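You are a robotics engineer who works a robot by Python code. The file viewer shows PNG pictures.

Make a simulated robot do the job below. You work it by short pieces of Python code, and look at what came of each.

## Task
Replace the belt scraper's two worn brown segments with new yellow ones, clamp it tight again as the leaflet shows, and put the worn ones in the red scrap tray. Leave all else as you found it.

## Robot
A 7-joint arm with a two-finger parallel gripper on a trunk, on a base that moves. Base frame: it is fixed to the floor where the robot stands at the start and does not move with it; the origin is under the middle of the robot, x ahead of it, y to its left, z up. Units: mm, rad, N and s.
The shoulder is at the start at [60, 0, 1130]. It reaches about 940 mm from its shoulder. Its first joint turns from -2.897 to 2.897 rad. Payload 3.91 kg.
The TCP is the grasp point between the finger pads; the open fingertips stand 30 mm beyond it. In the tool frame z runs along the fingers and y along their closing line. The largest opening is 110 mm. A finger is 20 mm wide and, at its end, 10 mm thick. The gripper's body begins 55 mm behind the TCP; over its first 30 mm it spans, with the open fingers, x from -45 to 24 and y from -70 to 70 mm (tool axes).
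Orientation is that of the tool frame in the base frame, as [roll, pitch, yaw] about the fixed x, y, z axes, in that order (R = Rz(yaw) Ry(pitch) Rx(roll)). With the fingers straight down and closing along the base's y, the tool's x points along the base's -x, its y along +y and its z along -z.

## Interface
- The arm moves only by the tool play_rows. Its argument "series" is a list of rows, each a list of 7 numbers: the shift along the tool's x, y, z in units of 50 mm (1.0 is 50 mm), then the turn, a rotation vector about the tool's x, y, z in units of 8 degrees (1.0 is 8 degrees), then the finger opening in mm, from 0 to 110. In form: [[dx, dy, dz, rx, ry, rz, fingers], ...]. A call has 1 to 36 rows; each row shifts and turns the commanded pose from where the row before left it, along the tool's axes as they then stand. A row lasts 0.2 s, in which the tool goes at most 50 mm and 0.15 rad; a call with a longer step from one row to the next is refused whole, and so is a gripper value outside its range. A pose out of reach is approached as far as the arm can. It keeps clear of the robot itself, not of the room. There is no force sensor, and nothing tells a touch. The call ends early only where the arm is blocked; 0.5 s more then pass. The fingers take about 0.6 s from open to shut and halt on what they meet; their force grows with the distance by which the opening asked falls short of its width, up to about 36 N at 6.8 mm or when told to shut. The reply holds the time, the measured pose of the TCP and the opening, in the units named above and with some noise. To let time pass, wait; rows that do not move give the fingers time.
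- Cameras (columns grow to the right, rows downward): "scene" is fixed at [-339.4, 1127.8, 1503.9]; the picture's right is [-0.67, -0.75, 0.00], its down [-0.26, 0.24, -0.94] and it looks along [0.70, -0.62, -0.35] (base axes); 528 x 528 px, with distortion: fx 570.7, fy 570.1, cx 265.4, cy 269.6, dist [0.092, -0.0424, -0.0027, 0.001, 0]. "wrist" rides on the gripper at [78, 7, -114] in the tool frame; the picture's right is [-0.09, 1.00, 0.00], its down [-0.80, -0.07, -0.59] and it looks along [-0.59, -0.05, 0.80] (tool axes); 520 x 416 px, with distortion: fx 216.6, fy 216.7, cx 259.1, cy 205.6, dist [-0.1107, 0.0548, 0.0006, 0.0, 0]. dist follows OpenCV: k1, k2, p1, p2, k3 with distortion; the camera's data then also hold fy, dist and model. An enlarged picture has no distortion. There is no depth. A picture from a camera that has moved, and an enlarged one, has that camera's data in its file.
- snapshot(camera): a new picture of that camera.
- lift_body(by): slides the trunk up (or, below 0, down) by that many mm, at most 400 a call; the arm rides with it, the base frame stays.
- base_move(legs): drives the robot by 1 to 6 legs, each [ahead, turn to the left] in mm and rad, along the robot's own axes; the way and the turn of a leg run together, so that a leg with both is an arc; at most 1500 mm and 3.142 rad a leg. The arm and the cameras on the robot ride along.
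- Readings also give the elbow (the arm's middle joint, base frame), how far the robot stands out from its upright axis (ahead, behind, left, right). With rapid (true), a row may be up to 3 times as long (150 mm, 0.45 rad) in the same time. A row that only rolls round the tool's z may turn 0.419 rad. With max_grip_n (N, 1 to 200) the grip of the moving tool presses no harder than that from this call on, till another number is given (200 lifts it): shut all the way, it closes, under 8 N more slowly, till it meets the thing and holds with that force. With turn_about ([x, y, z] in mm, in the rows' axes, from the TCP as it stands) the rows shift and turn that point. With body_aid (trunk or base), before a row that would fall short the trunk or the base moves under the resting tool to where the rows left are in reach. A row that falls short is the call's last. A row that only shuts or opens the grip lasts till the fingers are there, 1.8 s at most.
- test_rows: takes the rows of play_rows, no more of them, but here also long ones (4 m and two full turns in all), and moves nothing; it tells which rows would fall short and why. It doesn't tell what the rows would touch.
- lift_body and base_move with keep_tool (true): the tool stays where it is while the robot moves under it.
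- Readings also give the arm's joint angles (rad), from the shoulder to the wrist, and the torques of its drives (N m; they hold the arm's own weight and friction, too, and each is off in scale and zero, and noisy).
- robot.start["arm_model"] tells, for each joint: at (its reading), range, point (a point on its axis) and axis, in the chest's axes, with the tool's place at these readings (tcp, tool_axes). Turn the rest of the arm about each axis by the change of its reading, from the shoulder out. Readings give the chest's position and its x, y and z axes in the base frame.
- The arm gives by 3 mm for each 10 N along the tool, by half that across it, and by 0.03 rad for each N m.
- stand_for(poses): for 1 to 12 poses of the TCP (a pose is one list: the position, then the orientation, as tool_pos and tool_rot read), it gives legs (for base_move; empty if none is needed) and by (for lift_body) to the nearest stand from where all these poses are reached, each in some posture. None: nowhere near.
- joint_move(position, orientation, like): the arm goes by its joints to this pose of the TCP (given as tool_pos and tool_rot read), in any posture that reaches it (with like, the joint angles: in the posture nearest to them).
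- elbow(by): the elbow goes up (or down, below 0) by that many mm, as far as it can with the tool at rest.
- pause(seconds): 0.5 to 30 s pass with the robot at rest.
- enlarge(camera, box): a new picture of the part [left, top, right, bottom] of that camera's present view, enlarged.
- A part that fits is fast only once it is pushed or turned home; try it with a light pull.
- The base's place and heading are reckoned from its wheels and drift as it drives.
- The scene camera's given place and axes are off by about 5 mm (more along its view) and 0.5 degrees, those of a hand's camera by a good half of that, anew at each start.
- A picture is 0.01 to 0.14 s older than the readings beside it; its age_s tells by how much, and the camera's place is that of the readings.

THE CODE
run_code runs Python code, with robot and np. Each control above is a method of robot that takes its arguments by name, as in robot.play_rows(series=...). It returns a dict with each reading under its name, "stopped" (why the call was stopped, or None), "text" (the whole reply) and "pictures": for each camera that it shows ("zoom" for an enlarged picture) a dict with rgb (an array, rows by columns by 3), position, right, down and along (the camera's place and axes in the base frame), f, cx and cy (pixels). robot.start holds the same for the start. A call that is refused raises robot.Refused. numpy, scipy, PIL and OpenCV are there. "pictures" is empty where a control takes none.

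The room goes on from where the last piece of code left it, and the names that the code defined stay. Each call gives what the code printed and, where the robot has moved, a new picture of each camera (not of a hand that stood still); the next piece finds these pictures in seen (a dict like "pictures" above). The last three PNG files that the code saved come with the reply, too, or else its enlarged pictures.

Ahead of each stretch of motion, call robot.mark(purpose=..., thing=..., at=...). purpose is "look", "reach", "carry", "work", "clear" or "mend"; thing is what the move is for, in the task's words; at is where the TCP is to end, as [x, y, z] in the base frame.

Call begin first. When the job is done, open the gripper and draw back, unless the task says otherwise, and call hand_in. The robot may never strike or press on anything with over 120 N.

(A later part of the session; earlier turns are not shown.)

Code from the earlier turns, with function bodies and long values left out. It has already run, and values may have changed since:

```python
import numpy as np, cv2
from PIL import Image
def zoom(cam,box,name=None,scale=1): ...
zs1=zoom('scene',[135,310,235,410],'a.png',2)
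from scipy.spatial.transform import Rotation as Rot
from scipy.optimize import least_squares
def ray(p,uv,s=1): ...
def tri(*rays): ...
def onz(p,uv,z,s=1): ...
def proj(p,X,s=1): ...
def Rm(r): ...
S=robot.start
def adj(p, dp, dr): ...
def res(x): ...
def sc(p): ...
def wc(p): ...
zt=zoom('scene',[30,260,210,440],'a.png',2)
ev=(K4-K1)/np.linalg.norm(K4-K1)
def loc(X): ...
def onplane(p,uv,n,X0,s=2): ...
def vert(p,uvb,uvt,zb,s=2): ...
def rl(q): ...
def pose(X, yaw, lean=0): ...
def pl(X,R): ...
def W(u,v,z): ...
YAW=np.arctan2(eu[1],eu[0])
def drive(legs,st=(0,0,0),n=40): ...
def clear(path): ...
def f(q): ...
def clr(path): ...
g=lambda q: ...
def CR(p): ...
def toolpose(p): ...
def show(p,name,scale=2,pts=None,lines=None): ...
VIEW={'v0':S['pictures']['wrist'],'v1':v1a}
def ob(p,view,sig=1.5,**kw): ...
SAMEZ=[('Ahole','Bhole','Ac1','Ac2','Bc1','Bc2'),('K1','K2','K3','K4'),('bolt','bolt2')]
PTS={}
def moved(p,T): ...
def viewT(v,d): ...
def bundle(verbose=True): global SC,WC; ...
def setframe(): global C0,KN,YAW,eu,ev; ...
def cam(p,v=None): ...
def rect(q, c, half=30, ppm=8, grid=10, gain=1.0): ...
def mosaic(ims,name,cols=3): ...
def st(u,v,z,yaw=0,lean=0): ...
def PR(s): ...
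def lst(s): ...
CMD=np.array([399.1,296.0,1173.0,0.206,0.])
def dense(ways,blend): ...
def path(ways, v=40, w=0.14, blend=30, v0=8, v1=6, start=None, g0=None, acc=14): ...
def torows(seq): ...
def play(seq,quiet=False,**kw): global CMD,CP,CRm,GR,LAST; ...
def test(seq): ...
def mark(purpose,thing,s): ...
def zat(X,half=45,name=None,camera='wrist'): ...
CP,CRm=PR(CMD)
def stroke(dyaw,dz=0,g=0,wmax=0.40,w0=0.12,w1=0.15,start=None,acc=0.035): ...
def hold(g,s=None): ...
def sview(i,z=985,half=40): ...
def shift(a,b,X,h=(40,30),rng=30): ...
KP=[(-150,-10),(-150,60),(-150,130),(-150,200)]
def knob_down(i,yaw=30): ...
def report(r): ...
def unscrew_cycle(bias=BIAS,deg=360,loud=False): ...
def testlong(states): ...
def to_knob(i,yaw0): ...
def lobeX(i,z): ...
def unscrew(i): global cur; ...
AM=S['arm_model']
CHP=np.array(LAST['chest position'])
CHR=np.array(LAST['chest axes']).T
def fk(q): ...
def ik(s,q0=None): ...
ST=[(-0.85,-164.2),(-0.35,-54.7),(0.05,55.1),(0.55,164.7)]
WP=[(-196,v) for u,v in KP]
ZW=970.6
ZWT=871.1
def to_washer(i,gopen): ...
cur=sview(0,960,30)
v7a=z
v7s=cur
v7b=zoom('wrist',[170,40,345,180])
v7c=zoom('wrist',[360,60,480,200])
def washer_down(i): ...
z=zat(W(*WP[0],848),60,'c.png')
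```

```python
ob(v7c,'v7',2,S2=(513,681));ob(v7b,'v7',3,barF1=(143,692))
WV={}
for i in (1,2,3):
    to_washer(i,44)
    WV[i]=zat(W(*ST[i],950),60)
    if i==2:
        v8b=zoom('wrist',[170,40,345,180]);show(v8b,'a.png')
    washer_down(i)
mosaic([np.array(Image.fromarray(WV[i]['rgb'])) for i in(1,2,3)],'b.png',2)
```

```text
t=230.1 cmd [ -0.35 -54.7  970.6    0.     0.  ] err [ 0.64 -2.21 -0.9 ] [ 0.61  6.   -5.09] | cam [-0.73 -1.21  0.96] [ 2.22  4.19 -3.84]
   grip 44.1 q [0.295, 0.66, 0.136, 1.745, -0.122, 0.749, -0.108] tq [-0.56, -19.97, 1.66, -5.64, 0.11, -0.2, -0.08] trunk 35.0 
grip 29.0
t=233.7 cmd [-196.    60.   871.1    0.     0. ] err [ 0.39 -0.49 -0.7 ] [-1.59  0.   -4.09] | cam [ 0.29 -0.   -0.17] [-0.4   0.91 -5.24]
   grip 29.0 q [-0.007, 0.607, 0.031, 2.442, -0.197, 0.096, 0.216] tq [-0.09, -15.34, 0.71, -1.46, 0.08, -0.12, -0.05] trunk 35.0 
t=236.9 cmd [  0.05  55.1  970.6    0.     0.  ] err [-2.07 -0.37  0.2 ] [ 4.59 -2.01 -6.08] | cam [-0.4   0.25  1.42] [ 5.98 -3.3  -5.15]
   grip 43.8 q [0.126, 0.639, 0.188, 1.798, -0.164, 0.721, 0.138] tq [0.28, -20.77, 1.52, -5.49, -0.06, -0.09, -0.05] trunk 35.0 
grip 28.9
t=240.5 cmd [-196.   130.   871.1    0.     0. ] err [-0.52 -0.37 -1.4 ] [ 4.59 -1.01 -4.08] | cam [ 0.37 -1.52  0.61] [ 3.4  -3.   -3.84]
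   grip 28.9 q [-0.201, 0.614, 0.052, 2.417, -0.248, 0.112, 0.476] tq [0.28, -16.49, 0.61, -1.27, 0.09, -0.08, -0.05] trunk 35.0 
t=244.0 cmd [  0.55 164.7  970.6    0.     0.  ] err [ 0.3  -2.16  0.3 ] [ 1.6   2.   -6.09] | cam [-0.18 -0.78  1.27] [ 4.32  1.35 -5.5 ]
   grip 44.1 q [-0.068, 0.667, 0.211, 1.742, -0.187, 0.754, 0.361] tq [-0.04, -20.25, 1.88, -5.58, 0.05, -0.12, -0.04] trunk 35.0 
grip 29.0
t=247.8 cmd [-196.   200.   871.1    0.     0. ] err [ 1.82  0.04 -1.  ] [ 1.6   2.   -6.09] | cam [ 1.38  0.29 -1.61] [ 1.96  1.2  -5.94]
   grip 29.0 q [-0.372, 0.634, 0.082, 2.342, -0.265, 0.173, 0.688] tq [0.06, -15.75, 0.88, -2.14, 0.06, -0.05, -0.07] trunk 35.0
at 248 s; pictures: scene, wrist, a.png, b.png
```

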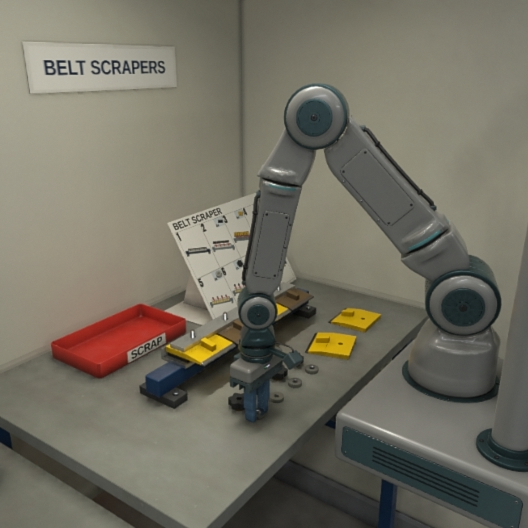

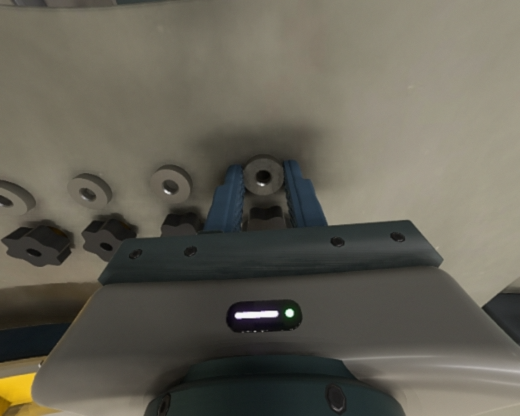

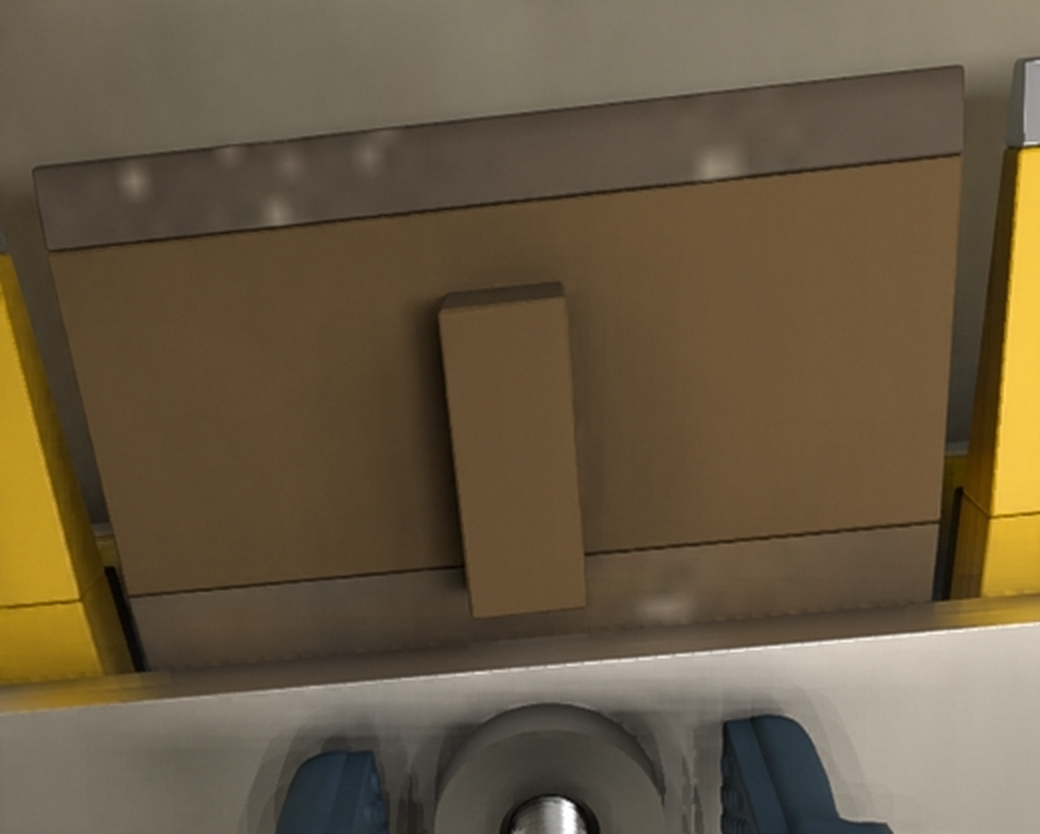

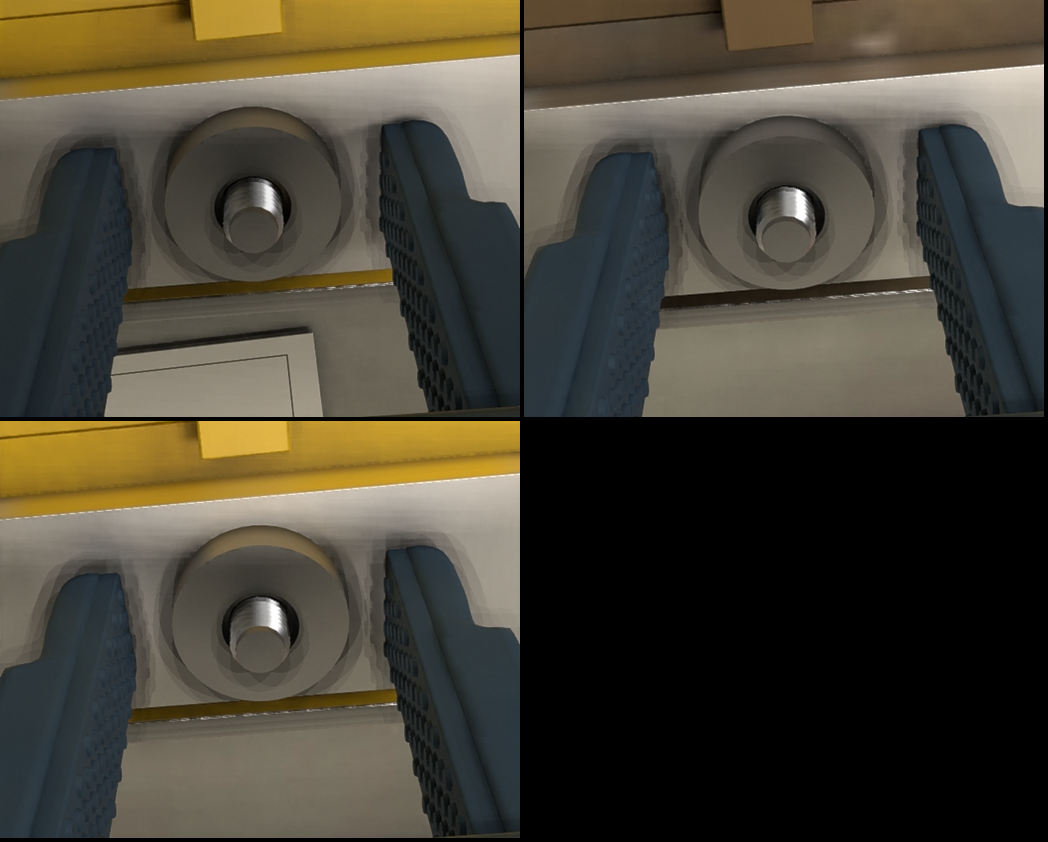

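```python
print('lip top',[loc(onz(sc(zs1),(291,403),z,2)) for z in(924,927,930)],'seg corner',loc(onz(sc(zs1),(326,381),929,2)))
for k in('barB','barF','barF1'):print(k,loc(PTS[k]))
c=lst(CMD);BAR=(-0.1,0.2);ZB=960.8;BY=89.6
tgt=st(*BAR,ZB,BY)
mark('clear','washer',st(c[0],c[1],915,0));play(hold(44),quiet=True)
mark('reach','clamp bar',tgt)
seq=path([(st(c[0],c[1],915,0),46),(st(c[0]+35,c[1]-55,1015,30),52),(st(*BAR,1020,BY),52),(st(*BAR,985,BY),52),(tgt,52)],v=45,w=0.22,blend=[15,50,18,5],v0=10,v1=3)
r=play(seq)
vb0=zoom('wrist',[150,0,380,230]);show(vb0,'a.png');z=zat(W(0,0,945),40,'b.png','scene')
```

```text
lip top [array([ 36.65, 218.38, 924.  ]), array([ 32.59, 222.27, 927.  ]), array([ 28.54, 226.16, 930.  ])] seg corner [ 30.72 214.2  929.  ]
barB [ 20.16 212.91 939.02]
barF [-19.2  213.03 939.06]
barF1 [ -21.09 -214.44  939.01]
t=251.3 cmd [ -0.1   0.2 960.8  89.6   0. ] err [ 0.01 -1.46  0.2 ] [ 4.99 -0.64 -4.9 ] | cam [ 0.01 -1.    0.16] [ 4.52 -0.31 -4.54]
   grip 52.1 q [0.496, 0.73, 0.552, 1.785, -0.518, 0.775, -1.255] tq [0.41, -20.28, 4.23, -4.92, -0.02, -0.11, -0.03] trunk 35.0
at 251 s; pictures: scene, wrist, a.png, b.png
```

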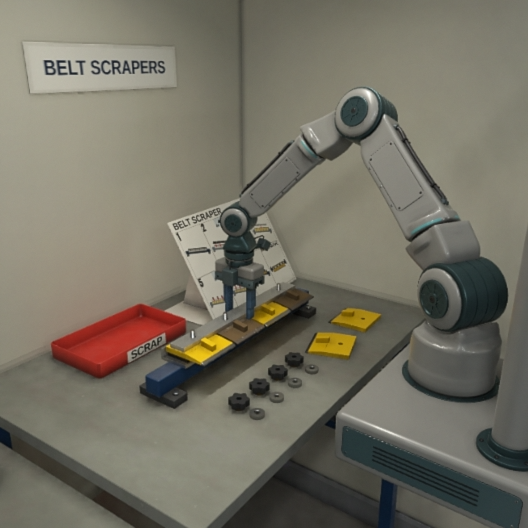

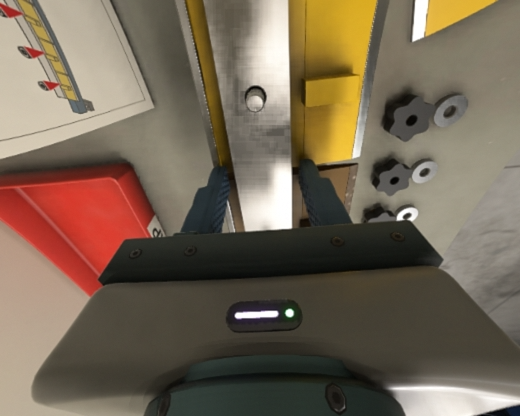

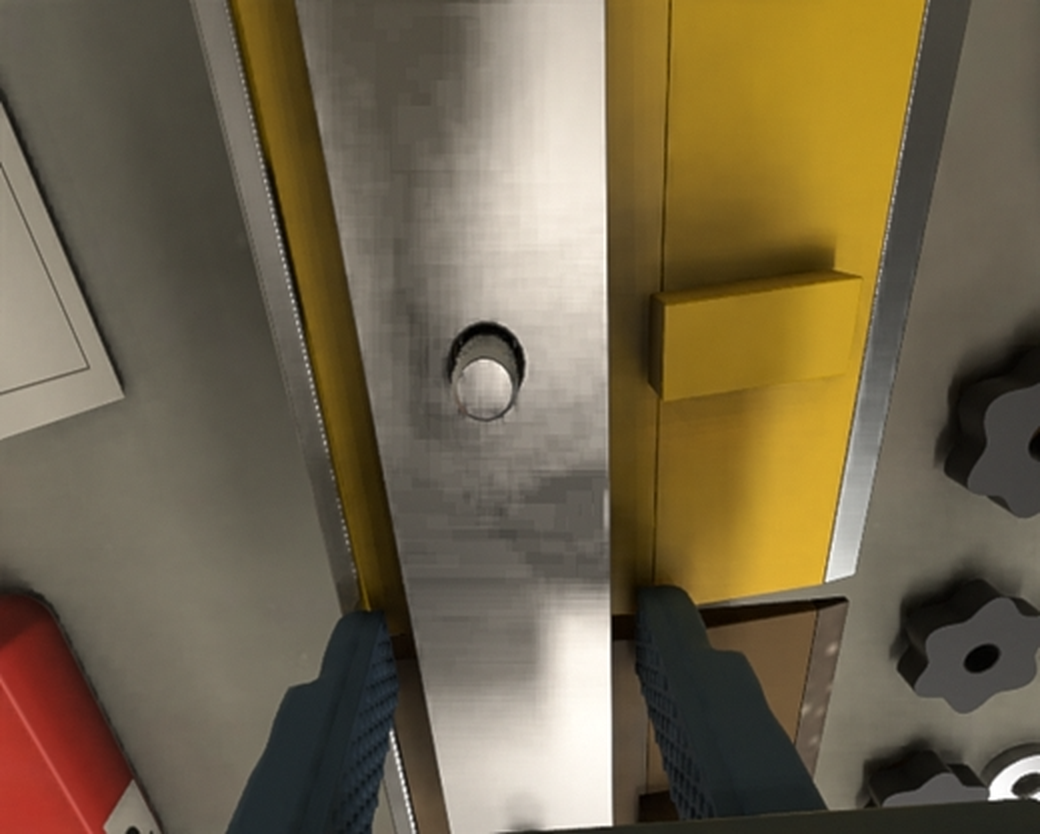

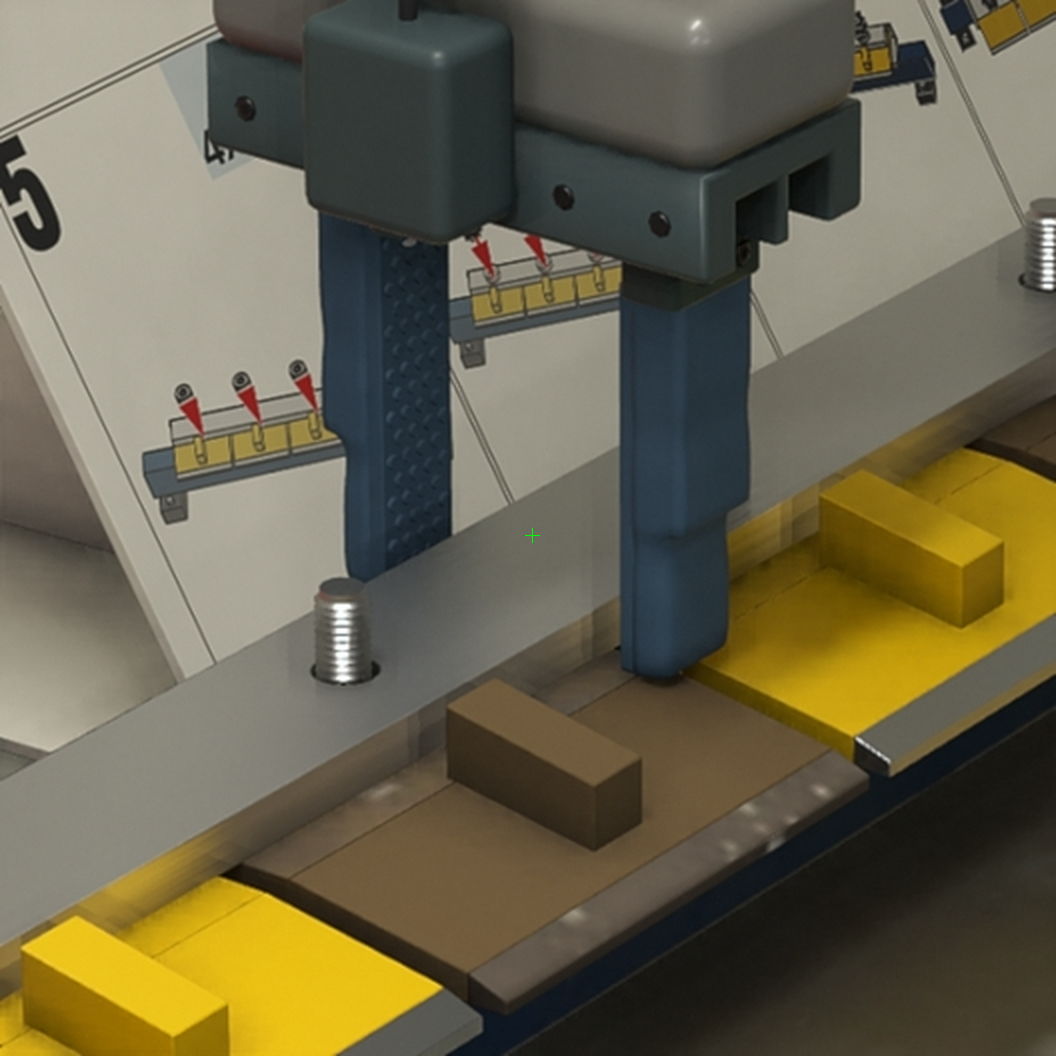

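```python
mark('carry','clamp bar',st(*BAR,1005,BY))
r=play(hold(0))
vb1=zoom('wrist',[150,0,380,230]);vb1z=zoom('wrist',[210,62,300,134]);sb1=[zoom('scene',b) for b in([150,300,230,380],[235,255,315,335])]
seq=path([(st(*BAR,1005,BY),0)],v=10,v0=3,v1=6,acc=4)
r=play(seq)
vb2=zoom('wrist',[150,0,380,230]);show(vb2,'a.png');z=zoom('scene',[150,220,330,400]);show(z,'b.png')
```

```text
t=252.2 cmd [ -0.1   0.2 960.8  89.6   0. ] err [ 0.01 -1.46  0.1 ] [ 2.99 -0.62 -4.9 ] | cam [ 0.06 -1.03  0.04] [ 4.37  0.1  -4.47]
   grip 39.8 q [0.496, 0.73, 0.552, 1.785, -0.518, 0.775, -1.255] tq [0.39, -20.11, 4.27, -5.17, 0.01, -0.04, -0.1] trunk 35.0 
t=253.9 cmd [  -0.1    0.2 1005.    89.6    0. ] err [ 0.   -1.05 -1.5 ] [ 4.99 -0.64 -4.9 ] | cam [ 1.04 -0.38 -0.59] [ 3.97  0.54 -5.14]
   grip 39.8 q [0.525, 0.658, 0.593, 1.766, -0.464, 0.86, -1.295] tq [-0.06, -21.49, 4.94, -7.07, -0.08, -0.11, -0.1] trunk 35.0
at 254 s; pictures: scene, wrist, a.png, b.png
```

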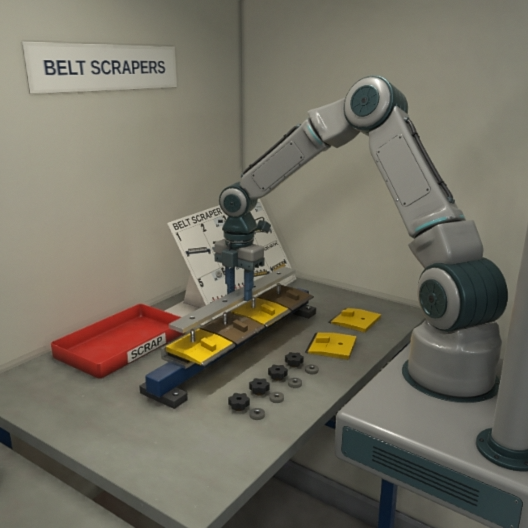

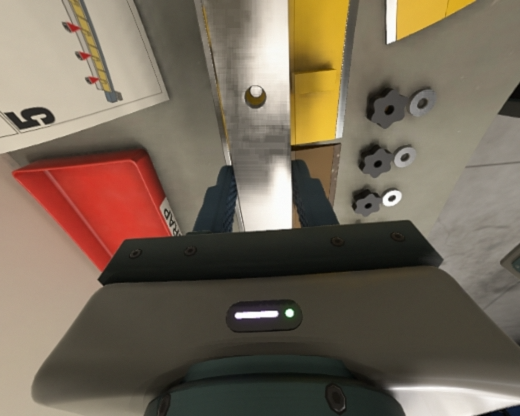

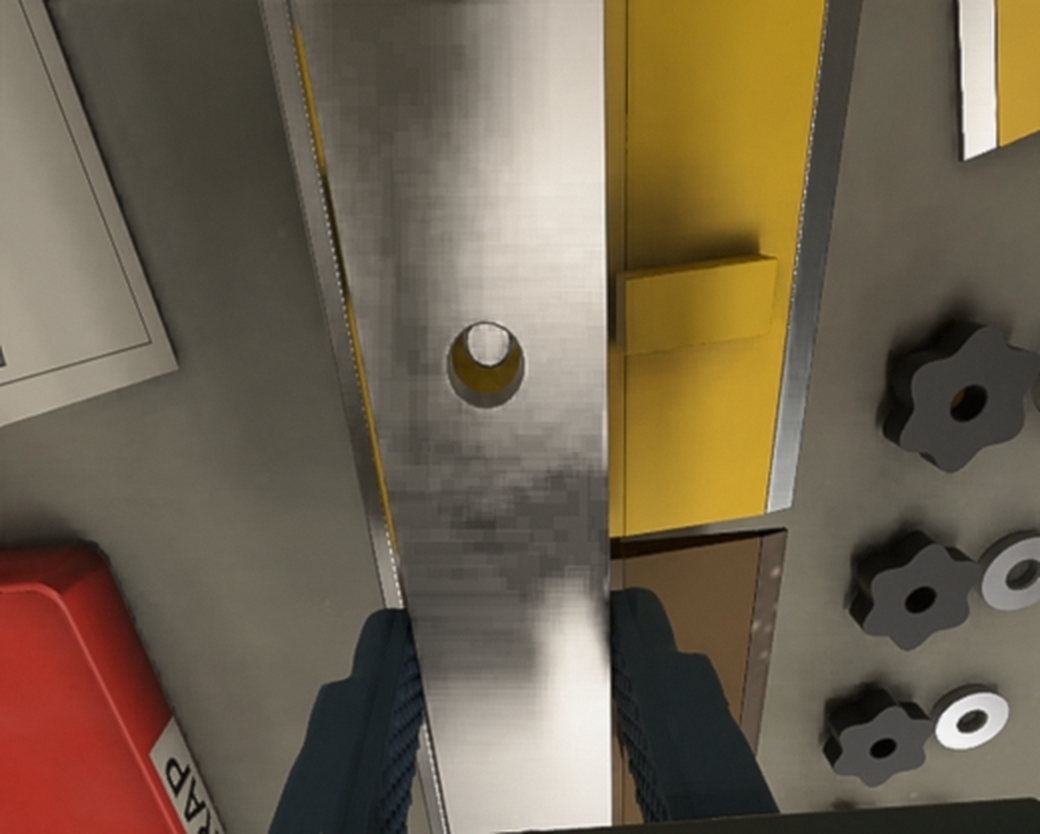

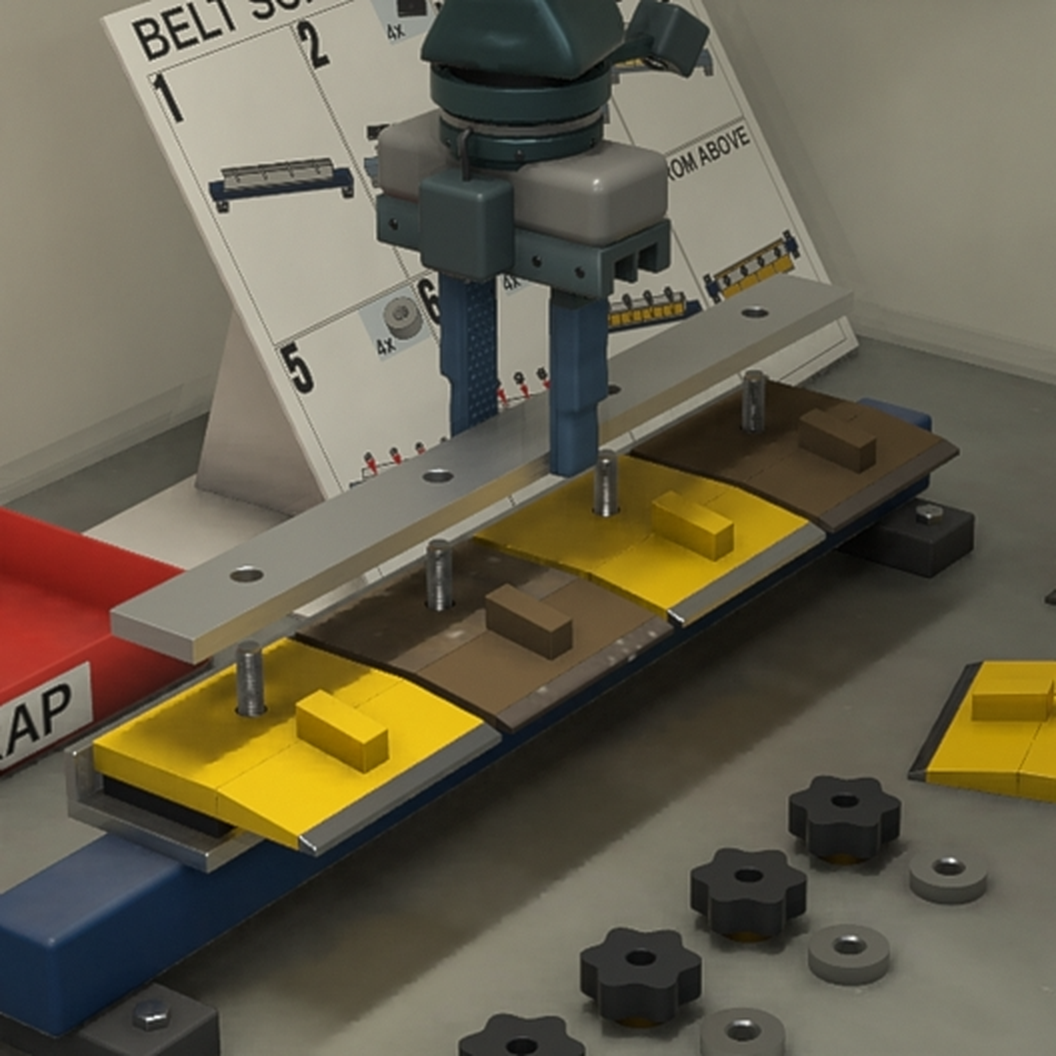

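```python
vb2z=zoom('wrist',[210,62,300,134]);sb2=[zoom('scene',b) for b in([150,300,230,380],[235,255,315,335])]
BP=(-250,245);ZBT=871.6
tgt=st(*BP,ZBT,BY);mark('carry','clamp bar',tgt)
seq=path([(st(-75,75,1008,BY),0),(st(*BP,985,BY),0),(st(*BP,895,BY),0),(tgt,0)],v=38,blend=[20,55,5],v0=6,v1=3,acc=8)
r=play(seq)
z=zoom('scene',[160,360,330,528]);show(z,'a.png')
```

```text
t=257.6 cmd [-250.   245.   871.6   89.6    0. ] err [-0.58 -1.39 -0.8 ] [ 4.99 -0.64 -5.9 ] | cam [ 0.76 -1.75 -0.71] [ 3.84  0.87 -4.58]
   grip 39.8 q [-0.463, 0.621, 0.192, 2.421, -0.801, 0.152, -0.159] tq [0.37, -17.48, 1.7, -1.79, 0.01, 0.04, -0.09] trunk 35.0
at 258 s; pictures: scene, wrist, a.png
```

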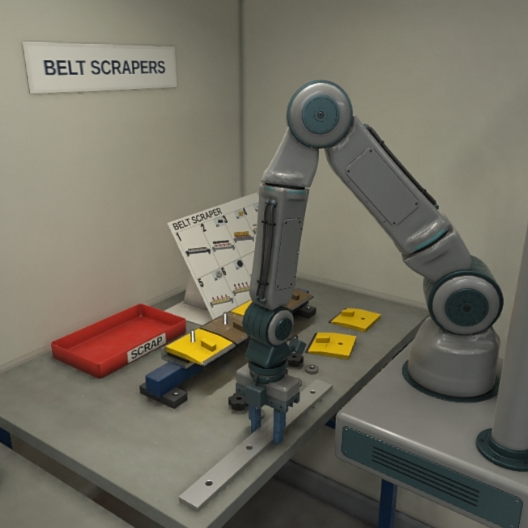

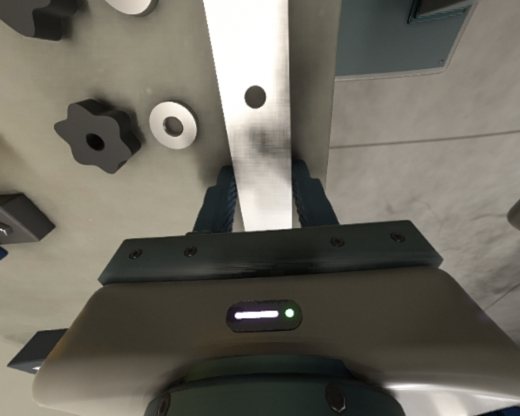

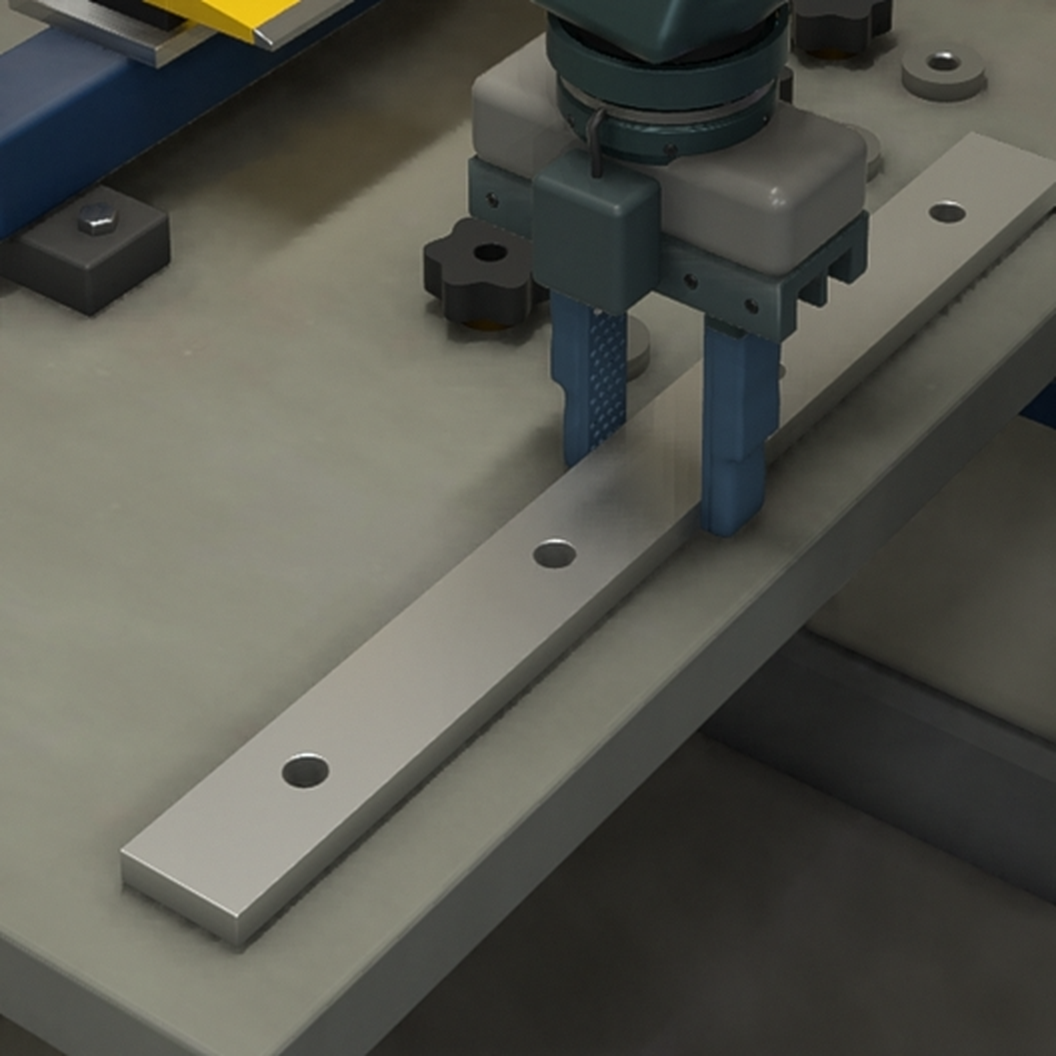

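```python
SAMEZ.append(('S1','S2'))
bundle(False)
print([loc(PTS[k]) for k in('K1','K2','K3','K4','S1','S2')])
for n,a,b in[('front-v',(437,300),(906,769)),('front+v',(563,288),(857,798)),('back-v',(470,610),(720,677)),('back+v',(583,599),(672,704))]:
    X,e=tri(ray(cam(v7b,'v7'),a,2),ray(sc(v7s),b,2));print(n,loc(X),e)
vv=loc(X)[1]
for uv in[(856,871),(672,797)]:print('base',loc(onplane(sc(v7s),uv,ev,W(0,vv,0))))
for uv in[(30,158),(961,57),(46,242),(960,146)]:print('tip',loc(onz(cam(v7b,'v7'),uv,921.5,2)))
for uv in[(127,588),(938,516)]:print('break',loc(onz(cam(v7b,'v7'),uv,929,2)))
print('side',[loc(onplane(sc(zs1),uv,ev,W(0,215.5,0))) for uv in[(326,381),(328,436),(549,470),(696,554),(727,580),(727,591),(343,447),(343,481),(549,558)]])
B,h=vert(sc(zt),(402,695),(400,606),839.6);print('tray',h,[loc(onz(sc(zt),uv,h,2)) for uv in[(400,608),(125,488),(640,258),(907,348)]])
print('floor',[loc(onz(sc(zt),(643,333),z,2)) for z in(841,843,845)])
for k in('Ahole','Ac1','Ac2','Bhole','Bc1','Bc2'):print(k,loc(PTS[k]))
```

```text
[array([  -0.82, -165.09,  969.1 ]), array([ -0.38, -55.57, 969.04]), array([ -0.03,  54.3 , 969.03]), array([  0.4 , 163.88, 969.06]), array([  -1.  , -164.7 ,  955.45]), array([ -0.5 , -55.07, 955.49])]
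front-v [ -60.61 -171.34  936.84] [0.15, 0.15]
front+v [ -60.62 -157.83  937.01] [0.24, 0.24]
back-v [ -28.8  -171.2   943.42] [0.09, 0.09]
back+v [ -29.09 -157.81  943.78] [0.03, 0.03]
base [ -61.11 -157.81  925.67]
base [ -29.42 -157.81  929.2 ]
tip [ -76.56 -215.83  921.5 ]
tip [ -76.32 -113.35  921.5 ]
tip [ -68.56 -216.68  921.5 ]
tip [ -68.34 -112.5   921.5 ]
break [ -30.72 -216.18  929.  ]
break [ -30.41 -112.81  929.  ]
side [array([ 29.47, 215.5 , 930.12]), array([ 29.83, 215.5 , 917.62]), array([-30.13, 215.5 , 929.47]), array([-67.51, 215.5 , 923.48]), array([-75.17, 215.5 , 920.42]), array([-75.08, 215.5 , 918.  ]), array([ 25.78, 215.5 , 916.44]), array([ 26.35, 215.5 , 908.56]), array([-29.07, 215.5 , 909.67])]
tray 876.9364475191744 [array([162.79, 286.42, 876.94]), array([324.43, 287.85, 876.94]), array([325.15,  13.56, 876.94]), array([162.26,  12.41, 876.94])]
floor [array([323.13,  16.94, 841.  ]), array([319.9 ,  19.81, 843.  ]), array([316.67,  22.69, 845.  ])]
Ahole [-178.07 -304.75  851.66]
Ac1 [-209.59 -254.47  851.65]
Ac2 [-205.6  -357.28  851.67]
Bhole [-197.13 -144.18  851.65]
Bc1 [-240.58 -103.45  851.67]
Bc2 [-210.37 -202.05  851.66]
at 258 s; pictures: none, as the robot has not moved
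```

```python
ZS=958.4
def to_worn(i,g,ways):
    c=lst(CMD);u,v=ST[i];u-=46.7;tgt=st(u,v+0.2,ZS,-0.1,9)
    mark('reach','worn brown segment',tgt)
    seq=path(ways+[(st(u,v+0.2,1015,0,9),30),(st(u,v+0.2,980,0,9),30),(tgt,30)],v=45,w=0.22,blend=[15,50,18,5],v0=10,v1=3)
    return play(seq)
c=lst(CMD);mark('clear','clamp bar',st(c[0],c[1],915,BY));play(hold(52),quiet=True)
r=to_worn(2,52,[(st(c[0],c[1],915,BY),52),(st(c[0]+45,c[1]-45,1010,60,3),40)])
z=zoom('wrist',[170,110,350,260]);show(z,'a.png');z=zat(W(-40,55,940),35,'b.png','scene')
```

```text
t=261.3 cmd [-46.65  55.3  958.4   -0.1    9.  ] err [-0.51 -2.08 -0.7 ] [-0.59  0.08 -2.43] | cam [-0.04 -0.79 -0.37] [ 0.33  1.83 -3.17]
   grip 29.6 q [0.143, 0.531, 0.192, 2.077, -0.255, 0.398, 0.232] tq [0.44, -17.71, 1.35, -4.97, -0.01, -0.33, -0.08] trunk 35.0
at 261 s; pictures: scene, wrist, a.png, b.png
```

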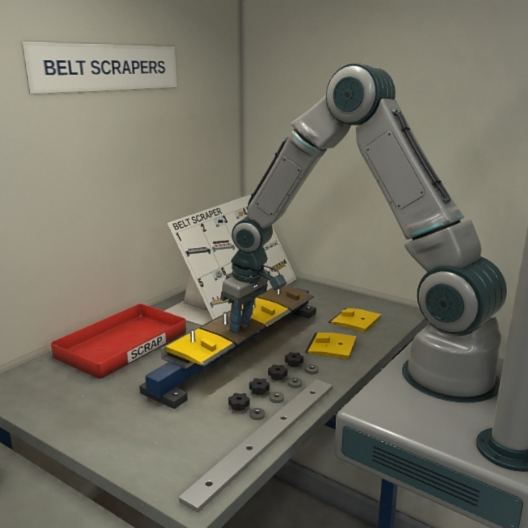

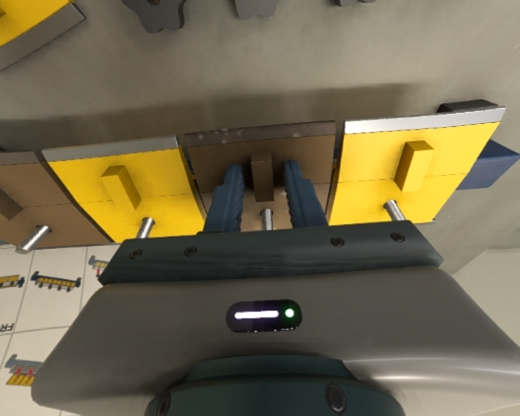

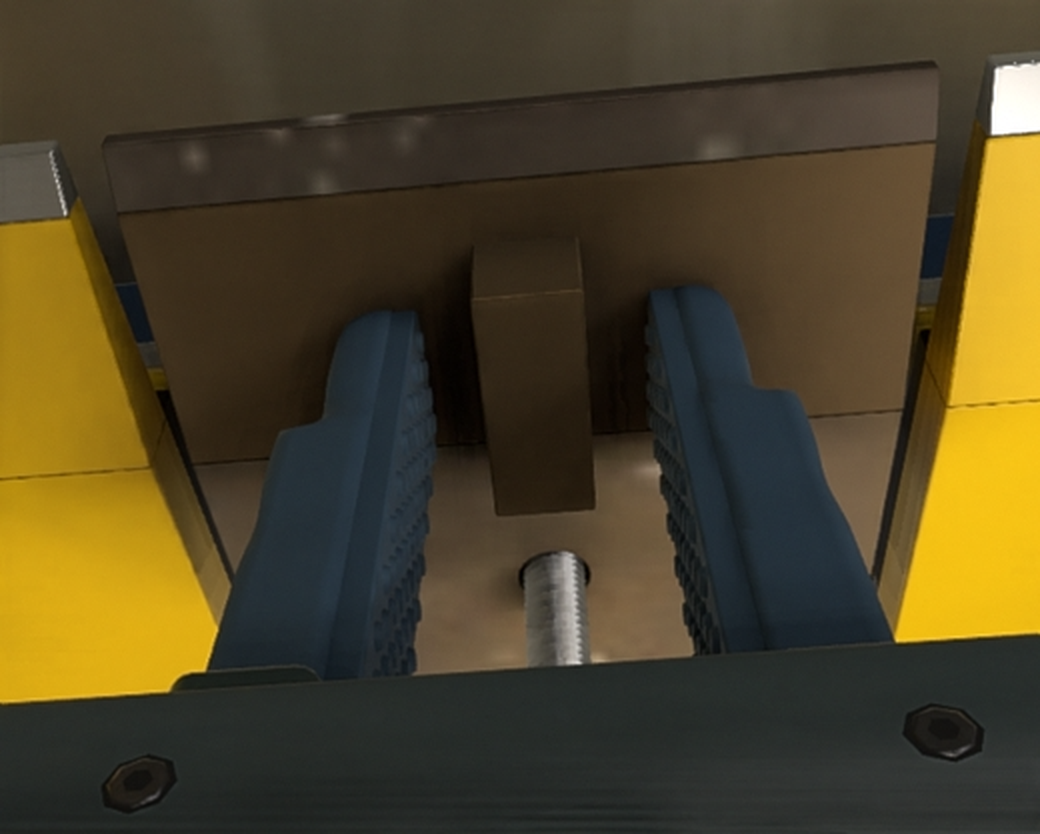

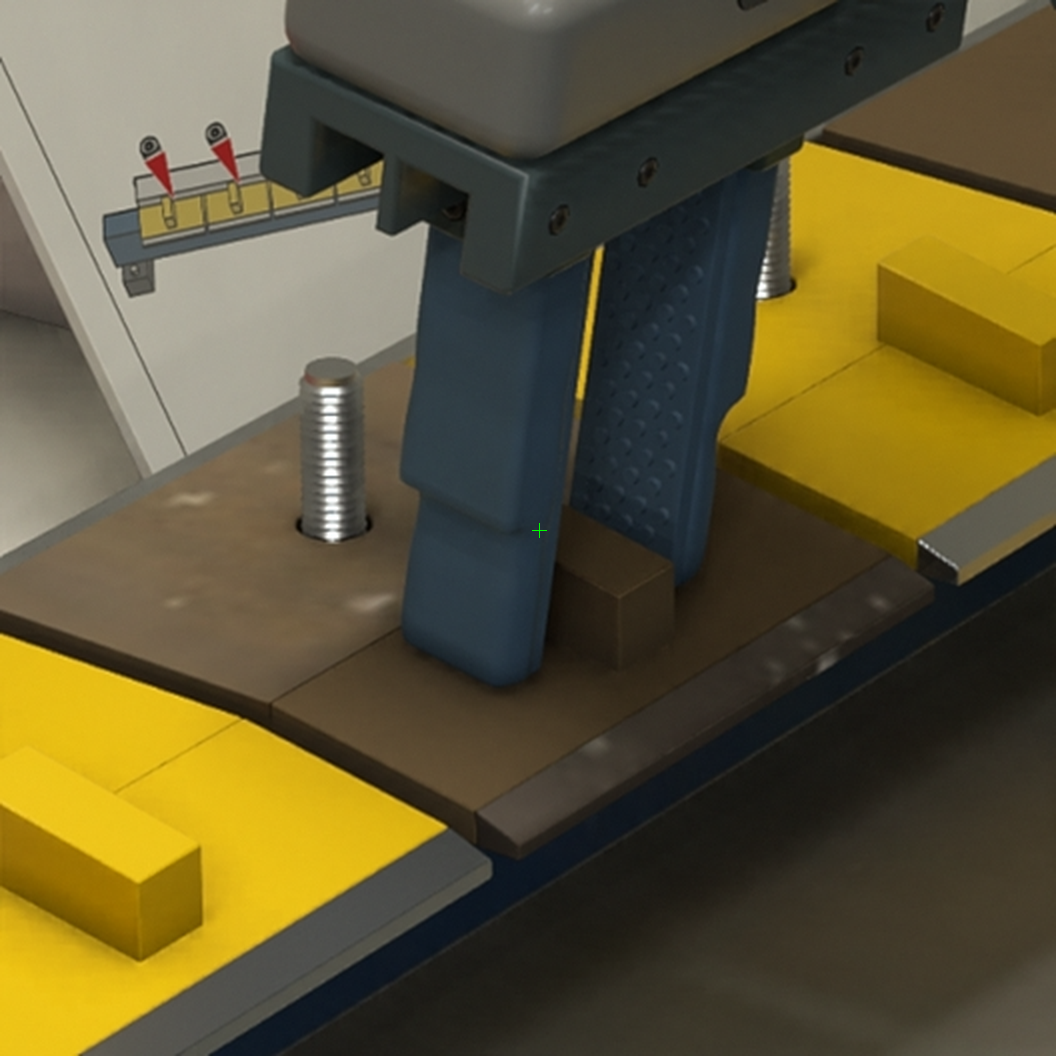

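```python
c=lst(CMD);TP=[(210,215),(210,85)];ZTR=883.4
mark('carry','worn brown segment',st(*TP[0],ZTR,0,9))
r=play(hold(0))
r=play(path([(st(c[0],c[1],1012,c[3],9),0)],v=13,v0=3,v1=8,acc=4))
z=zat(W(-20,55,940),50,'a.png','scene')
```

```text
t=261.9 cmd [-46.65  55.3  958.4   -0.1    9.  ] err [-0.26 -2.34 -0.5 ] [-0.59  0.08 -2.43] | cam [ 0.11 -1.12 -0.26] [ 0.02  1.74 -3.76]
   grip 13.3 q [0.143, 0.531, 0.192, 2.077, -0.255, 0.398, 0.232] tq [0.8, -17.32, 2.05, -5.14, 0.07, -0.15, -0.21] trunk 35.0 
t=263.5 cmd [ -46.65   55.3  1012.     -0.1     9.  ] err [-1.09 -1.02  0.4 ] [-0.58  2.08 -2.43] | cam [-0.5  -0.12  1.18] [ 1.03  2.35 -1.08]
   grip 13.3 q [0.187, 0.419, 0.244, 2.056, -0.201, 0.532, 0.182] tq [0.64, -16.32, 1.75, -6.53, 0.01, -0.32, -0.09] trunk 35.0
at 263 s; pictures: scene, wrist, a.png
```

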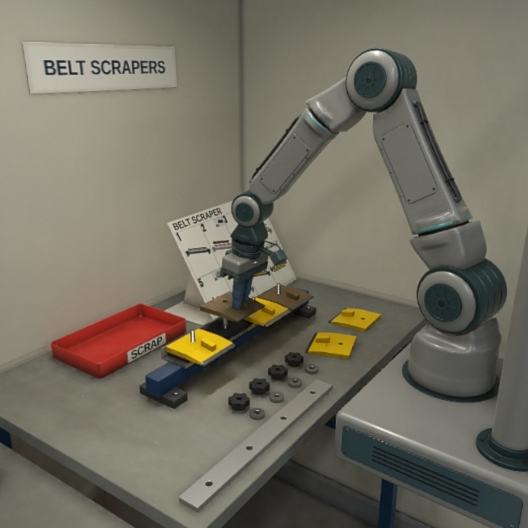

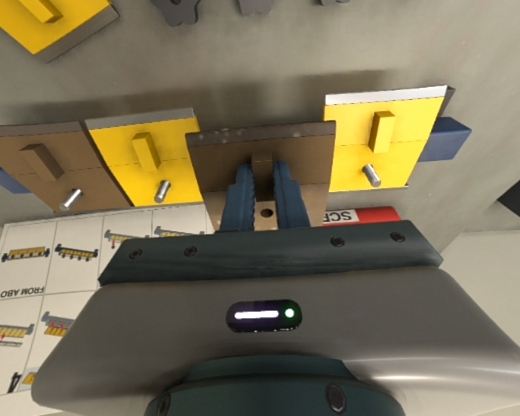

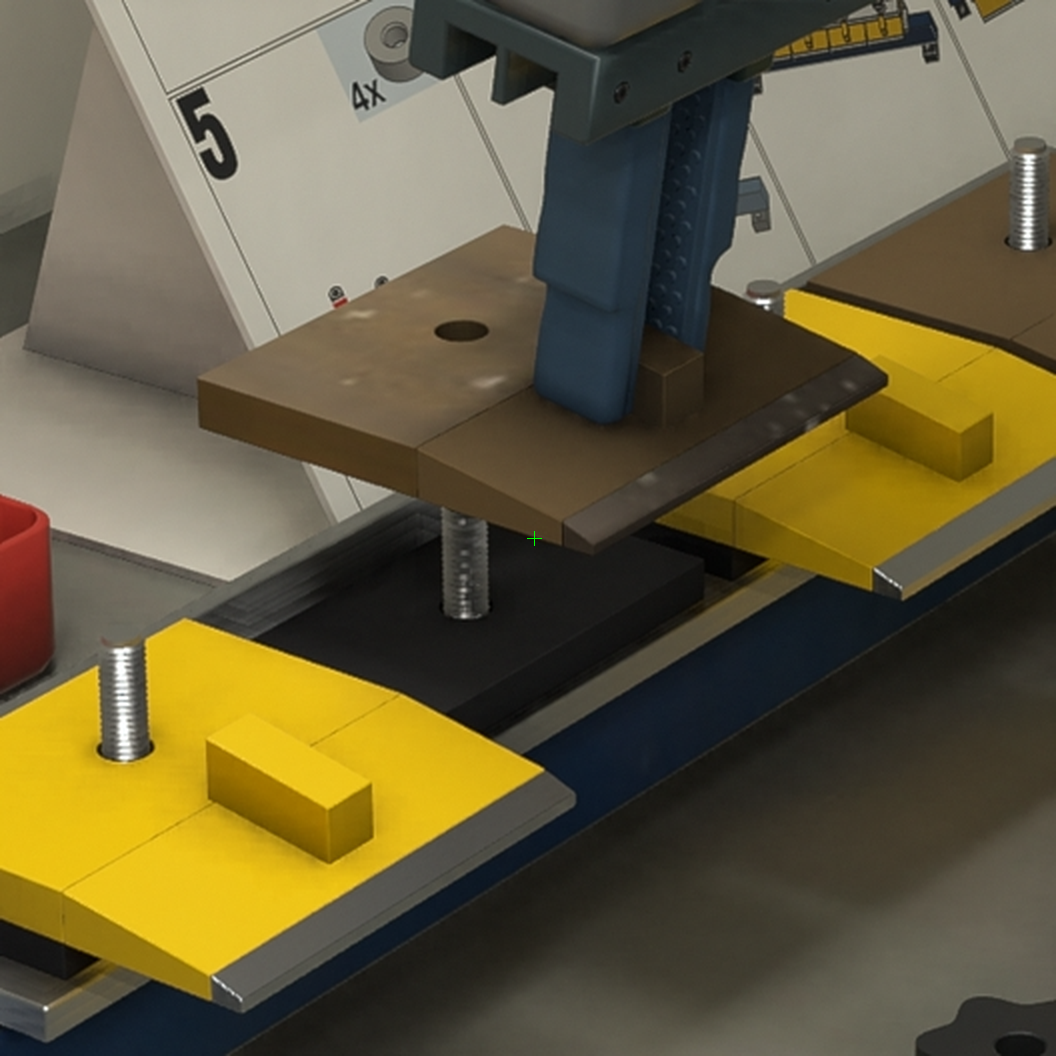

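```python
tgt=st(*TP[0],ZTR,0,9)
seq=path([(st(60,120,1016,0,9),0),(st(*TP[0],1000,0,9),0),(st(*TP[0],905,0,9),0),(tgt,0)],v=42,blend=[30,50,5],v0=8,v1=3,acc=10)
test(seq)
r=play(seq)
z=zoom('scene',[30,250,210,430]);show(z,'a.png')
```

```text
every row is in reach
t=266.5 cmd [210.  215.  883.4   0.    9. ] err [ 0.07 -2.44  0.1 ] [-0.59  0.08 -4.18] | cam [ 0.6  -2.43  0.72] [ 1.92  0.78 -2.94]
   grip 13.3 q [-0.176, 1.302, 0.199, 0.702, -0.265, 1.005, 0.33] tq [0.6, -28.86, 1.68, -7.96, -0.01, -0.19, -0.08] trunk 35.0
at 267 s; pictures: scene, wrist, a.png
```

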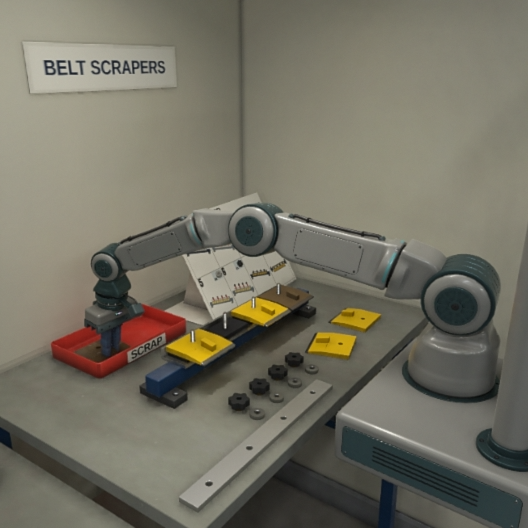

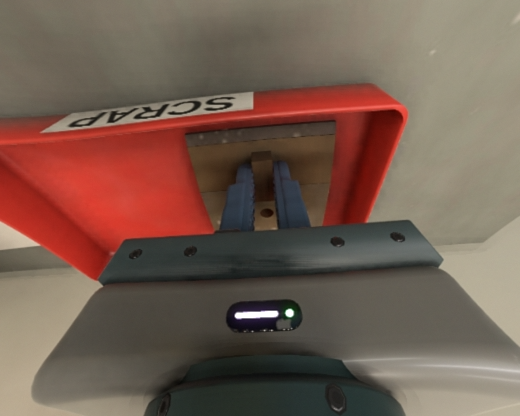

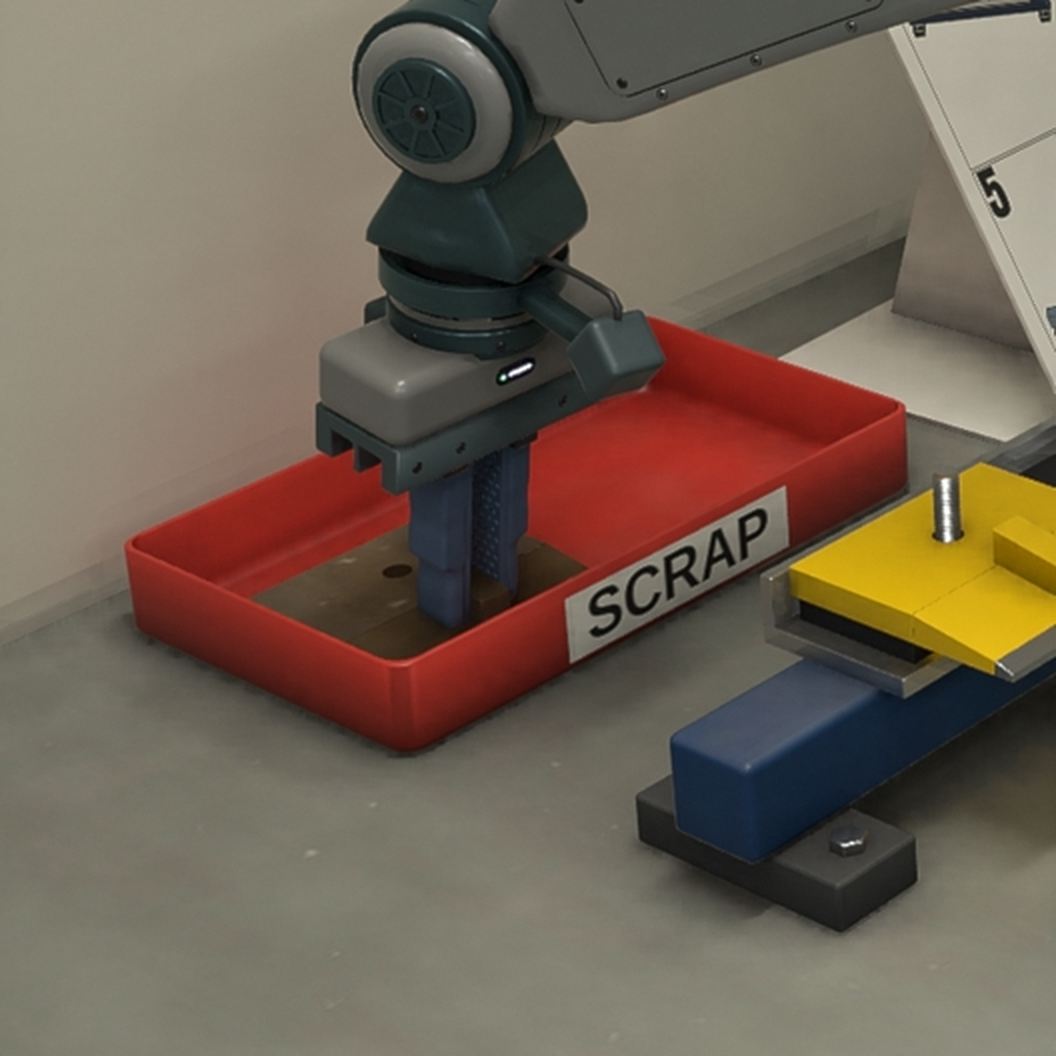

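```python
c=lst(CMD);mark('clear','worn brown segment',st(c[0],c[1],935,0,9));play(hold(30),quiet=True)
r=to_worn(0,30,[(st(c[0],c[1],935,0,9),30),(st(165,175,1020,0,9),30)])
z=zoom('wrist',[170,110,350,260]);show(z,'a.png');z=zoom('scene',[30,250,330,430]);show(z,'b.png')
```

```text
t=270.8 cmd [ -47.55 -164.    958.4    -0.1     9.  ] err [ 0.31 -1.   -1.6 ] [-0.58  2.08 -2.43] | cam [-0.34 -0.68 -0.53] [-1.44  1.59 -0.17]
   grip 30.7 q [0.654, 0.625, 0.262, 1.899, -0.171, 0.501, -0.319] tq [0.81, -18.54, 1.75, -5.39, -0.08, -0.5, -0.14] trunk 35.0
at 271 s; pictures: scene, wrist, a.png, b.png
```

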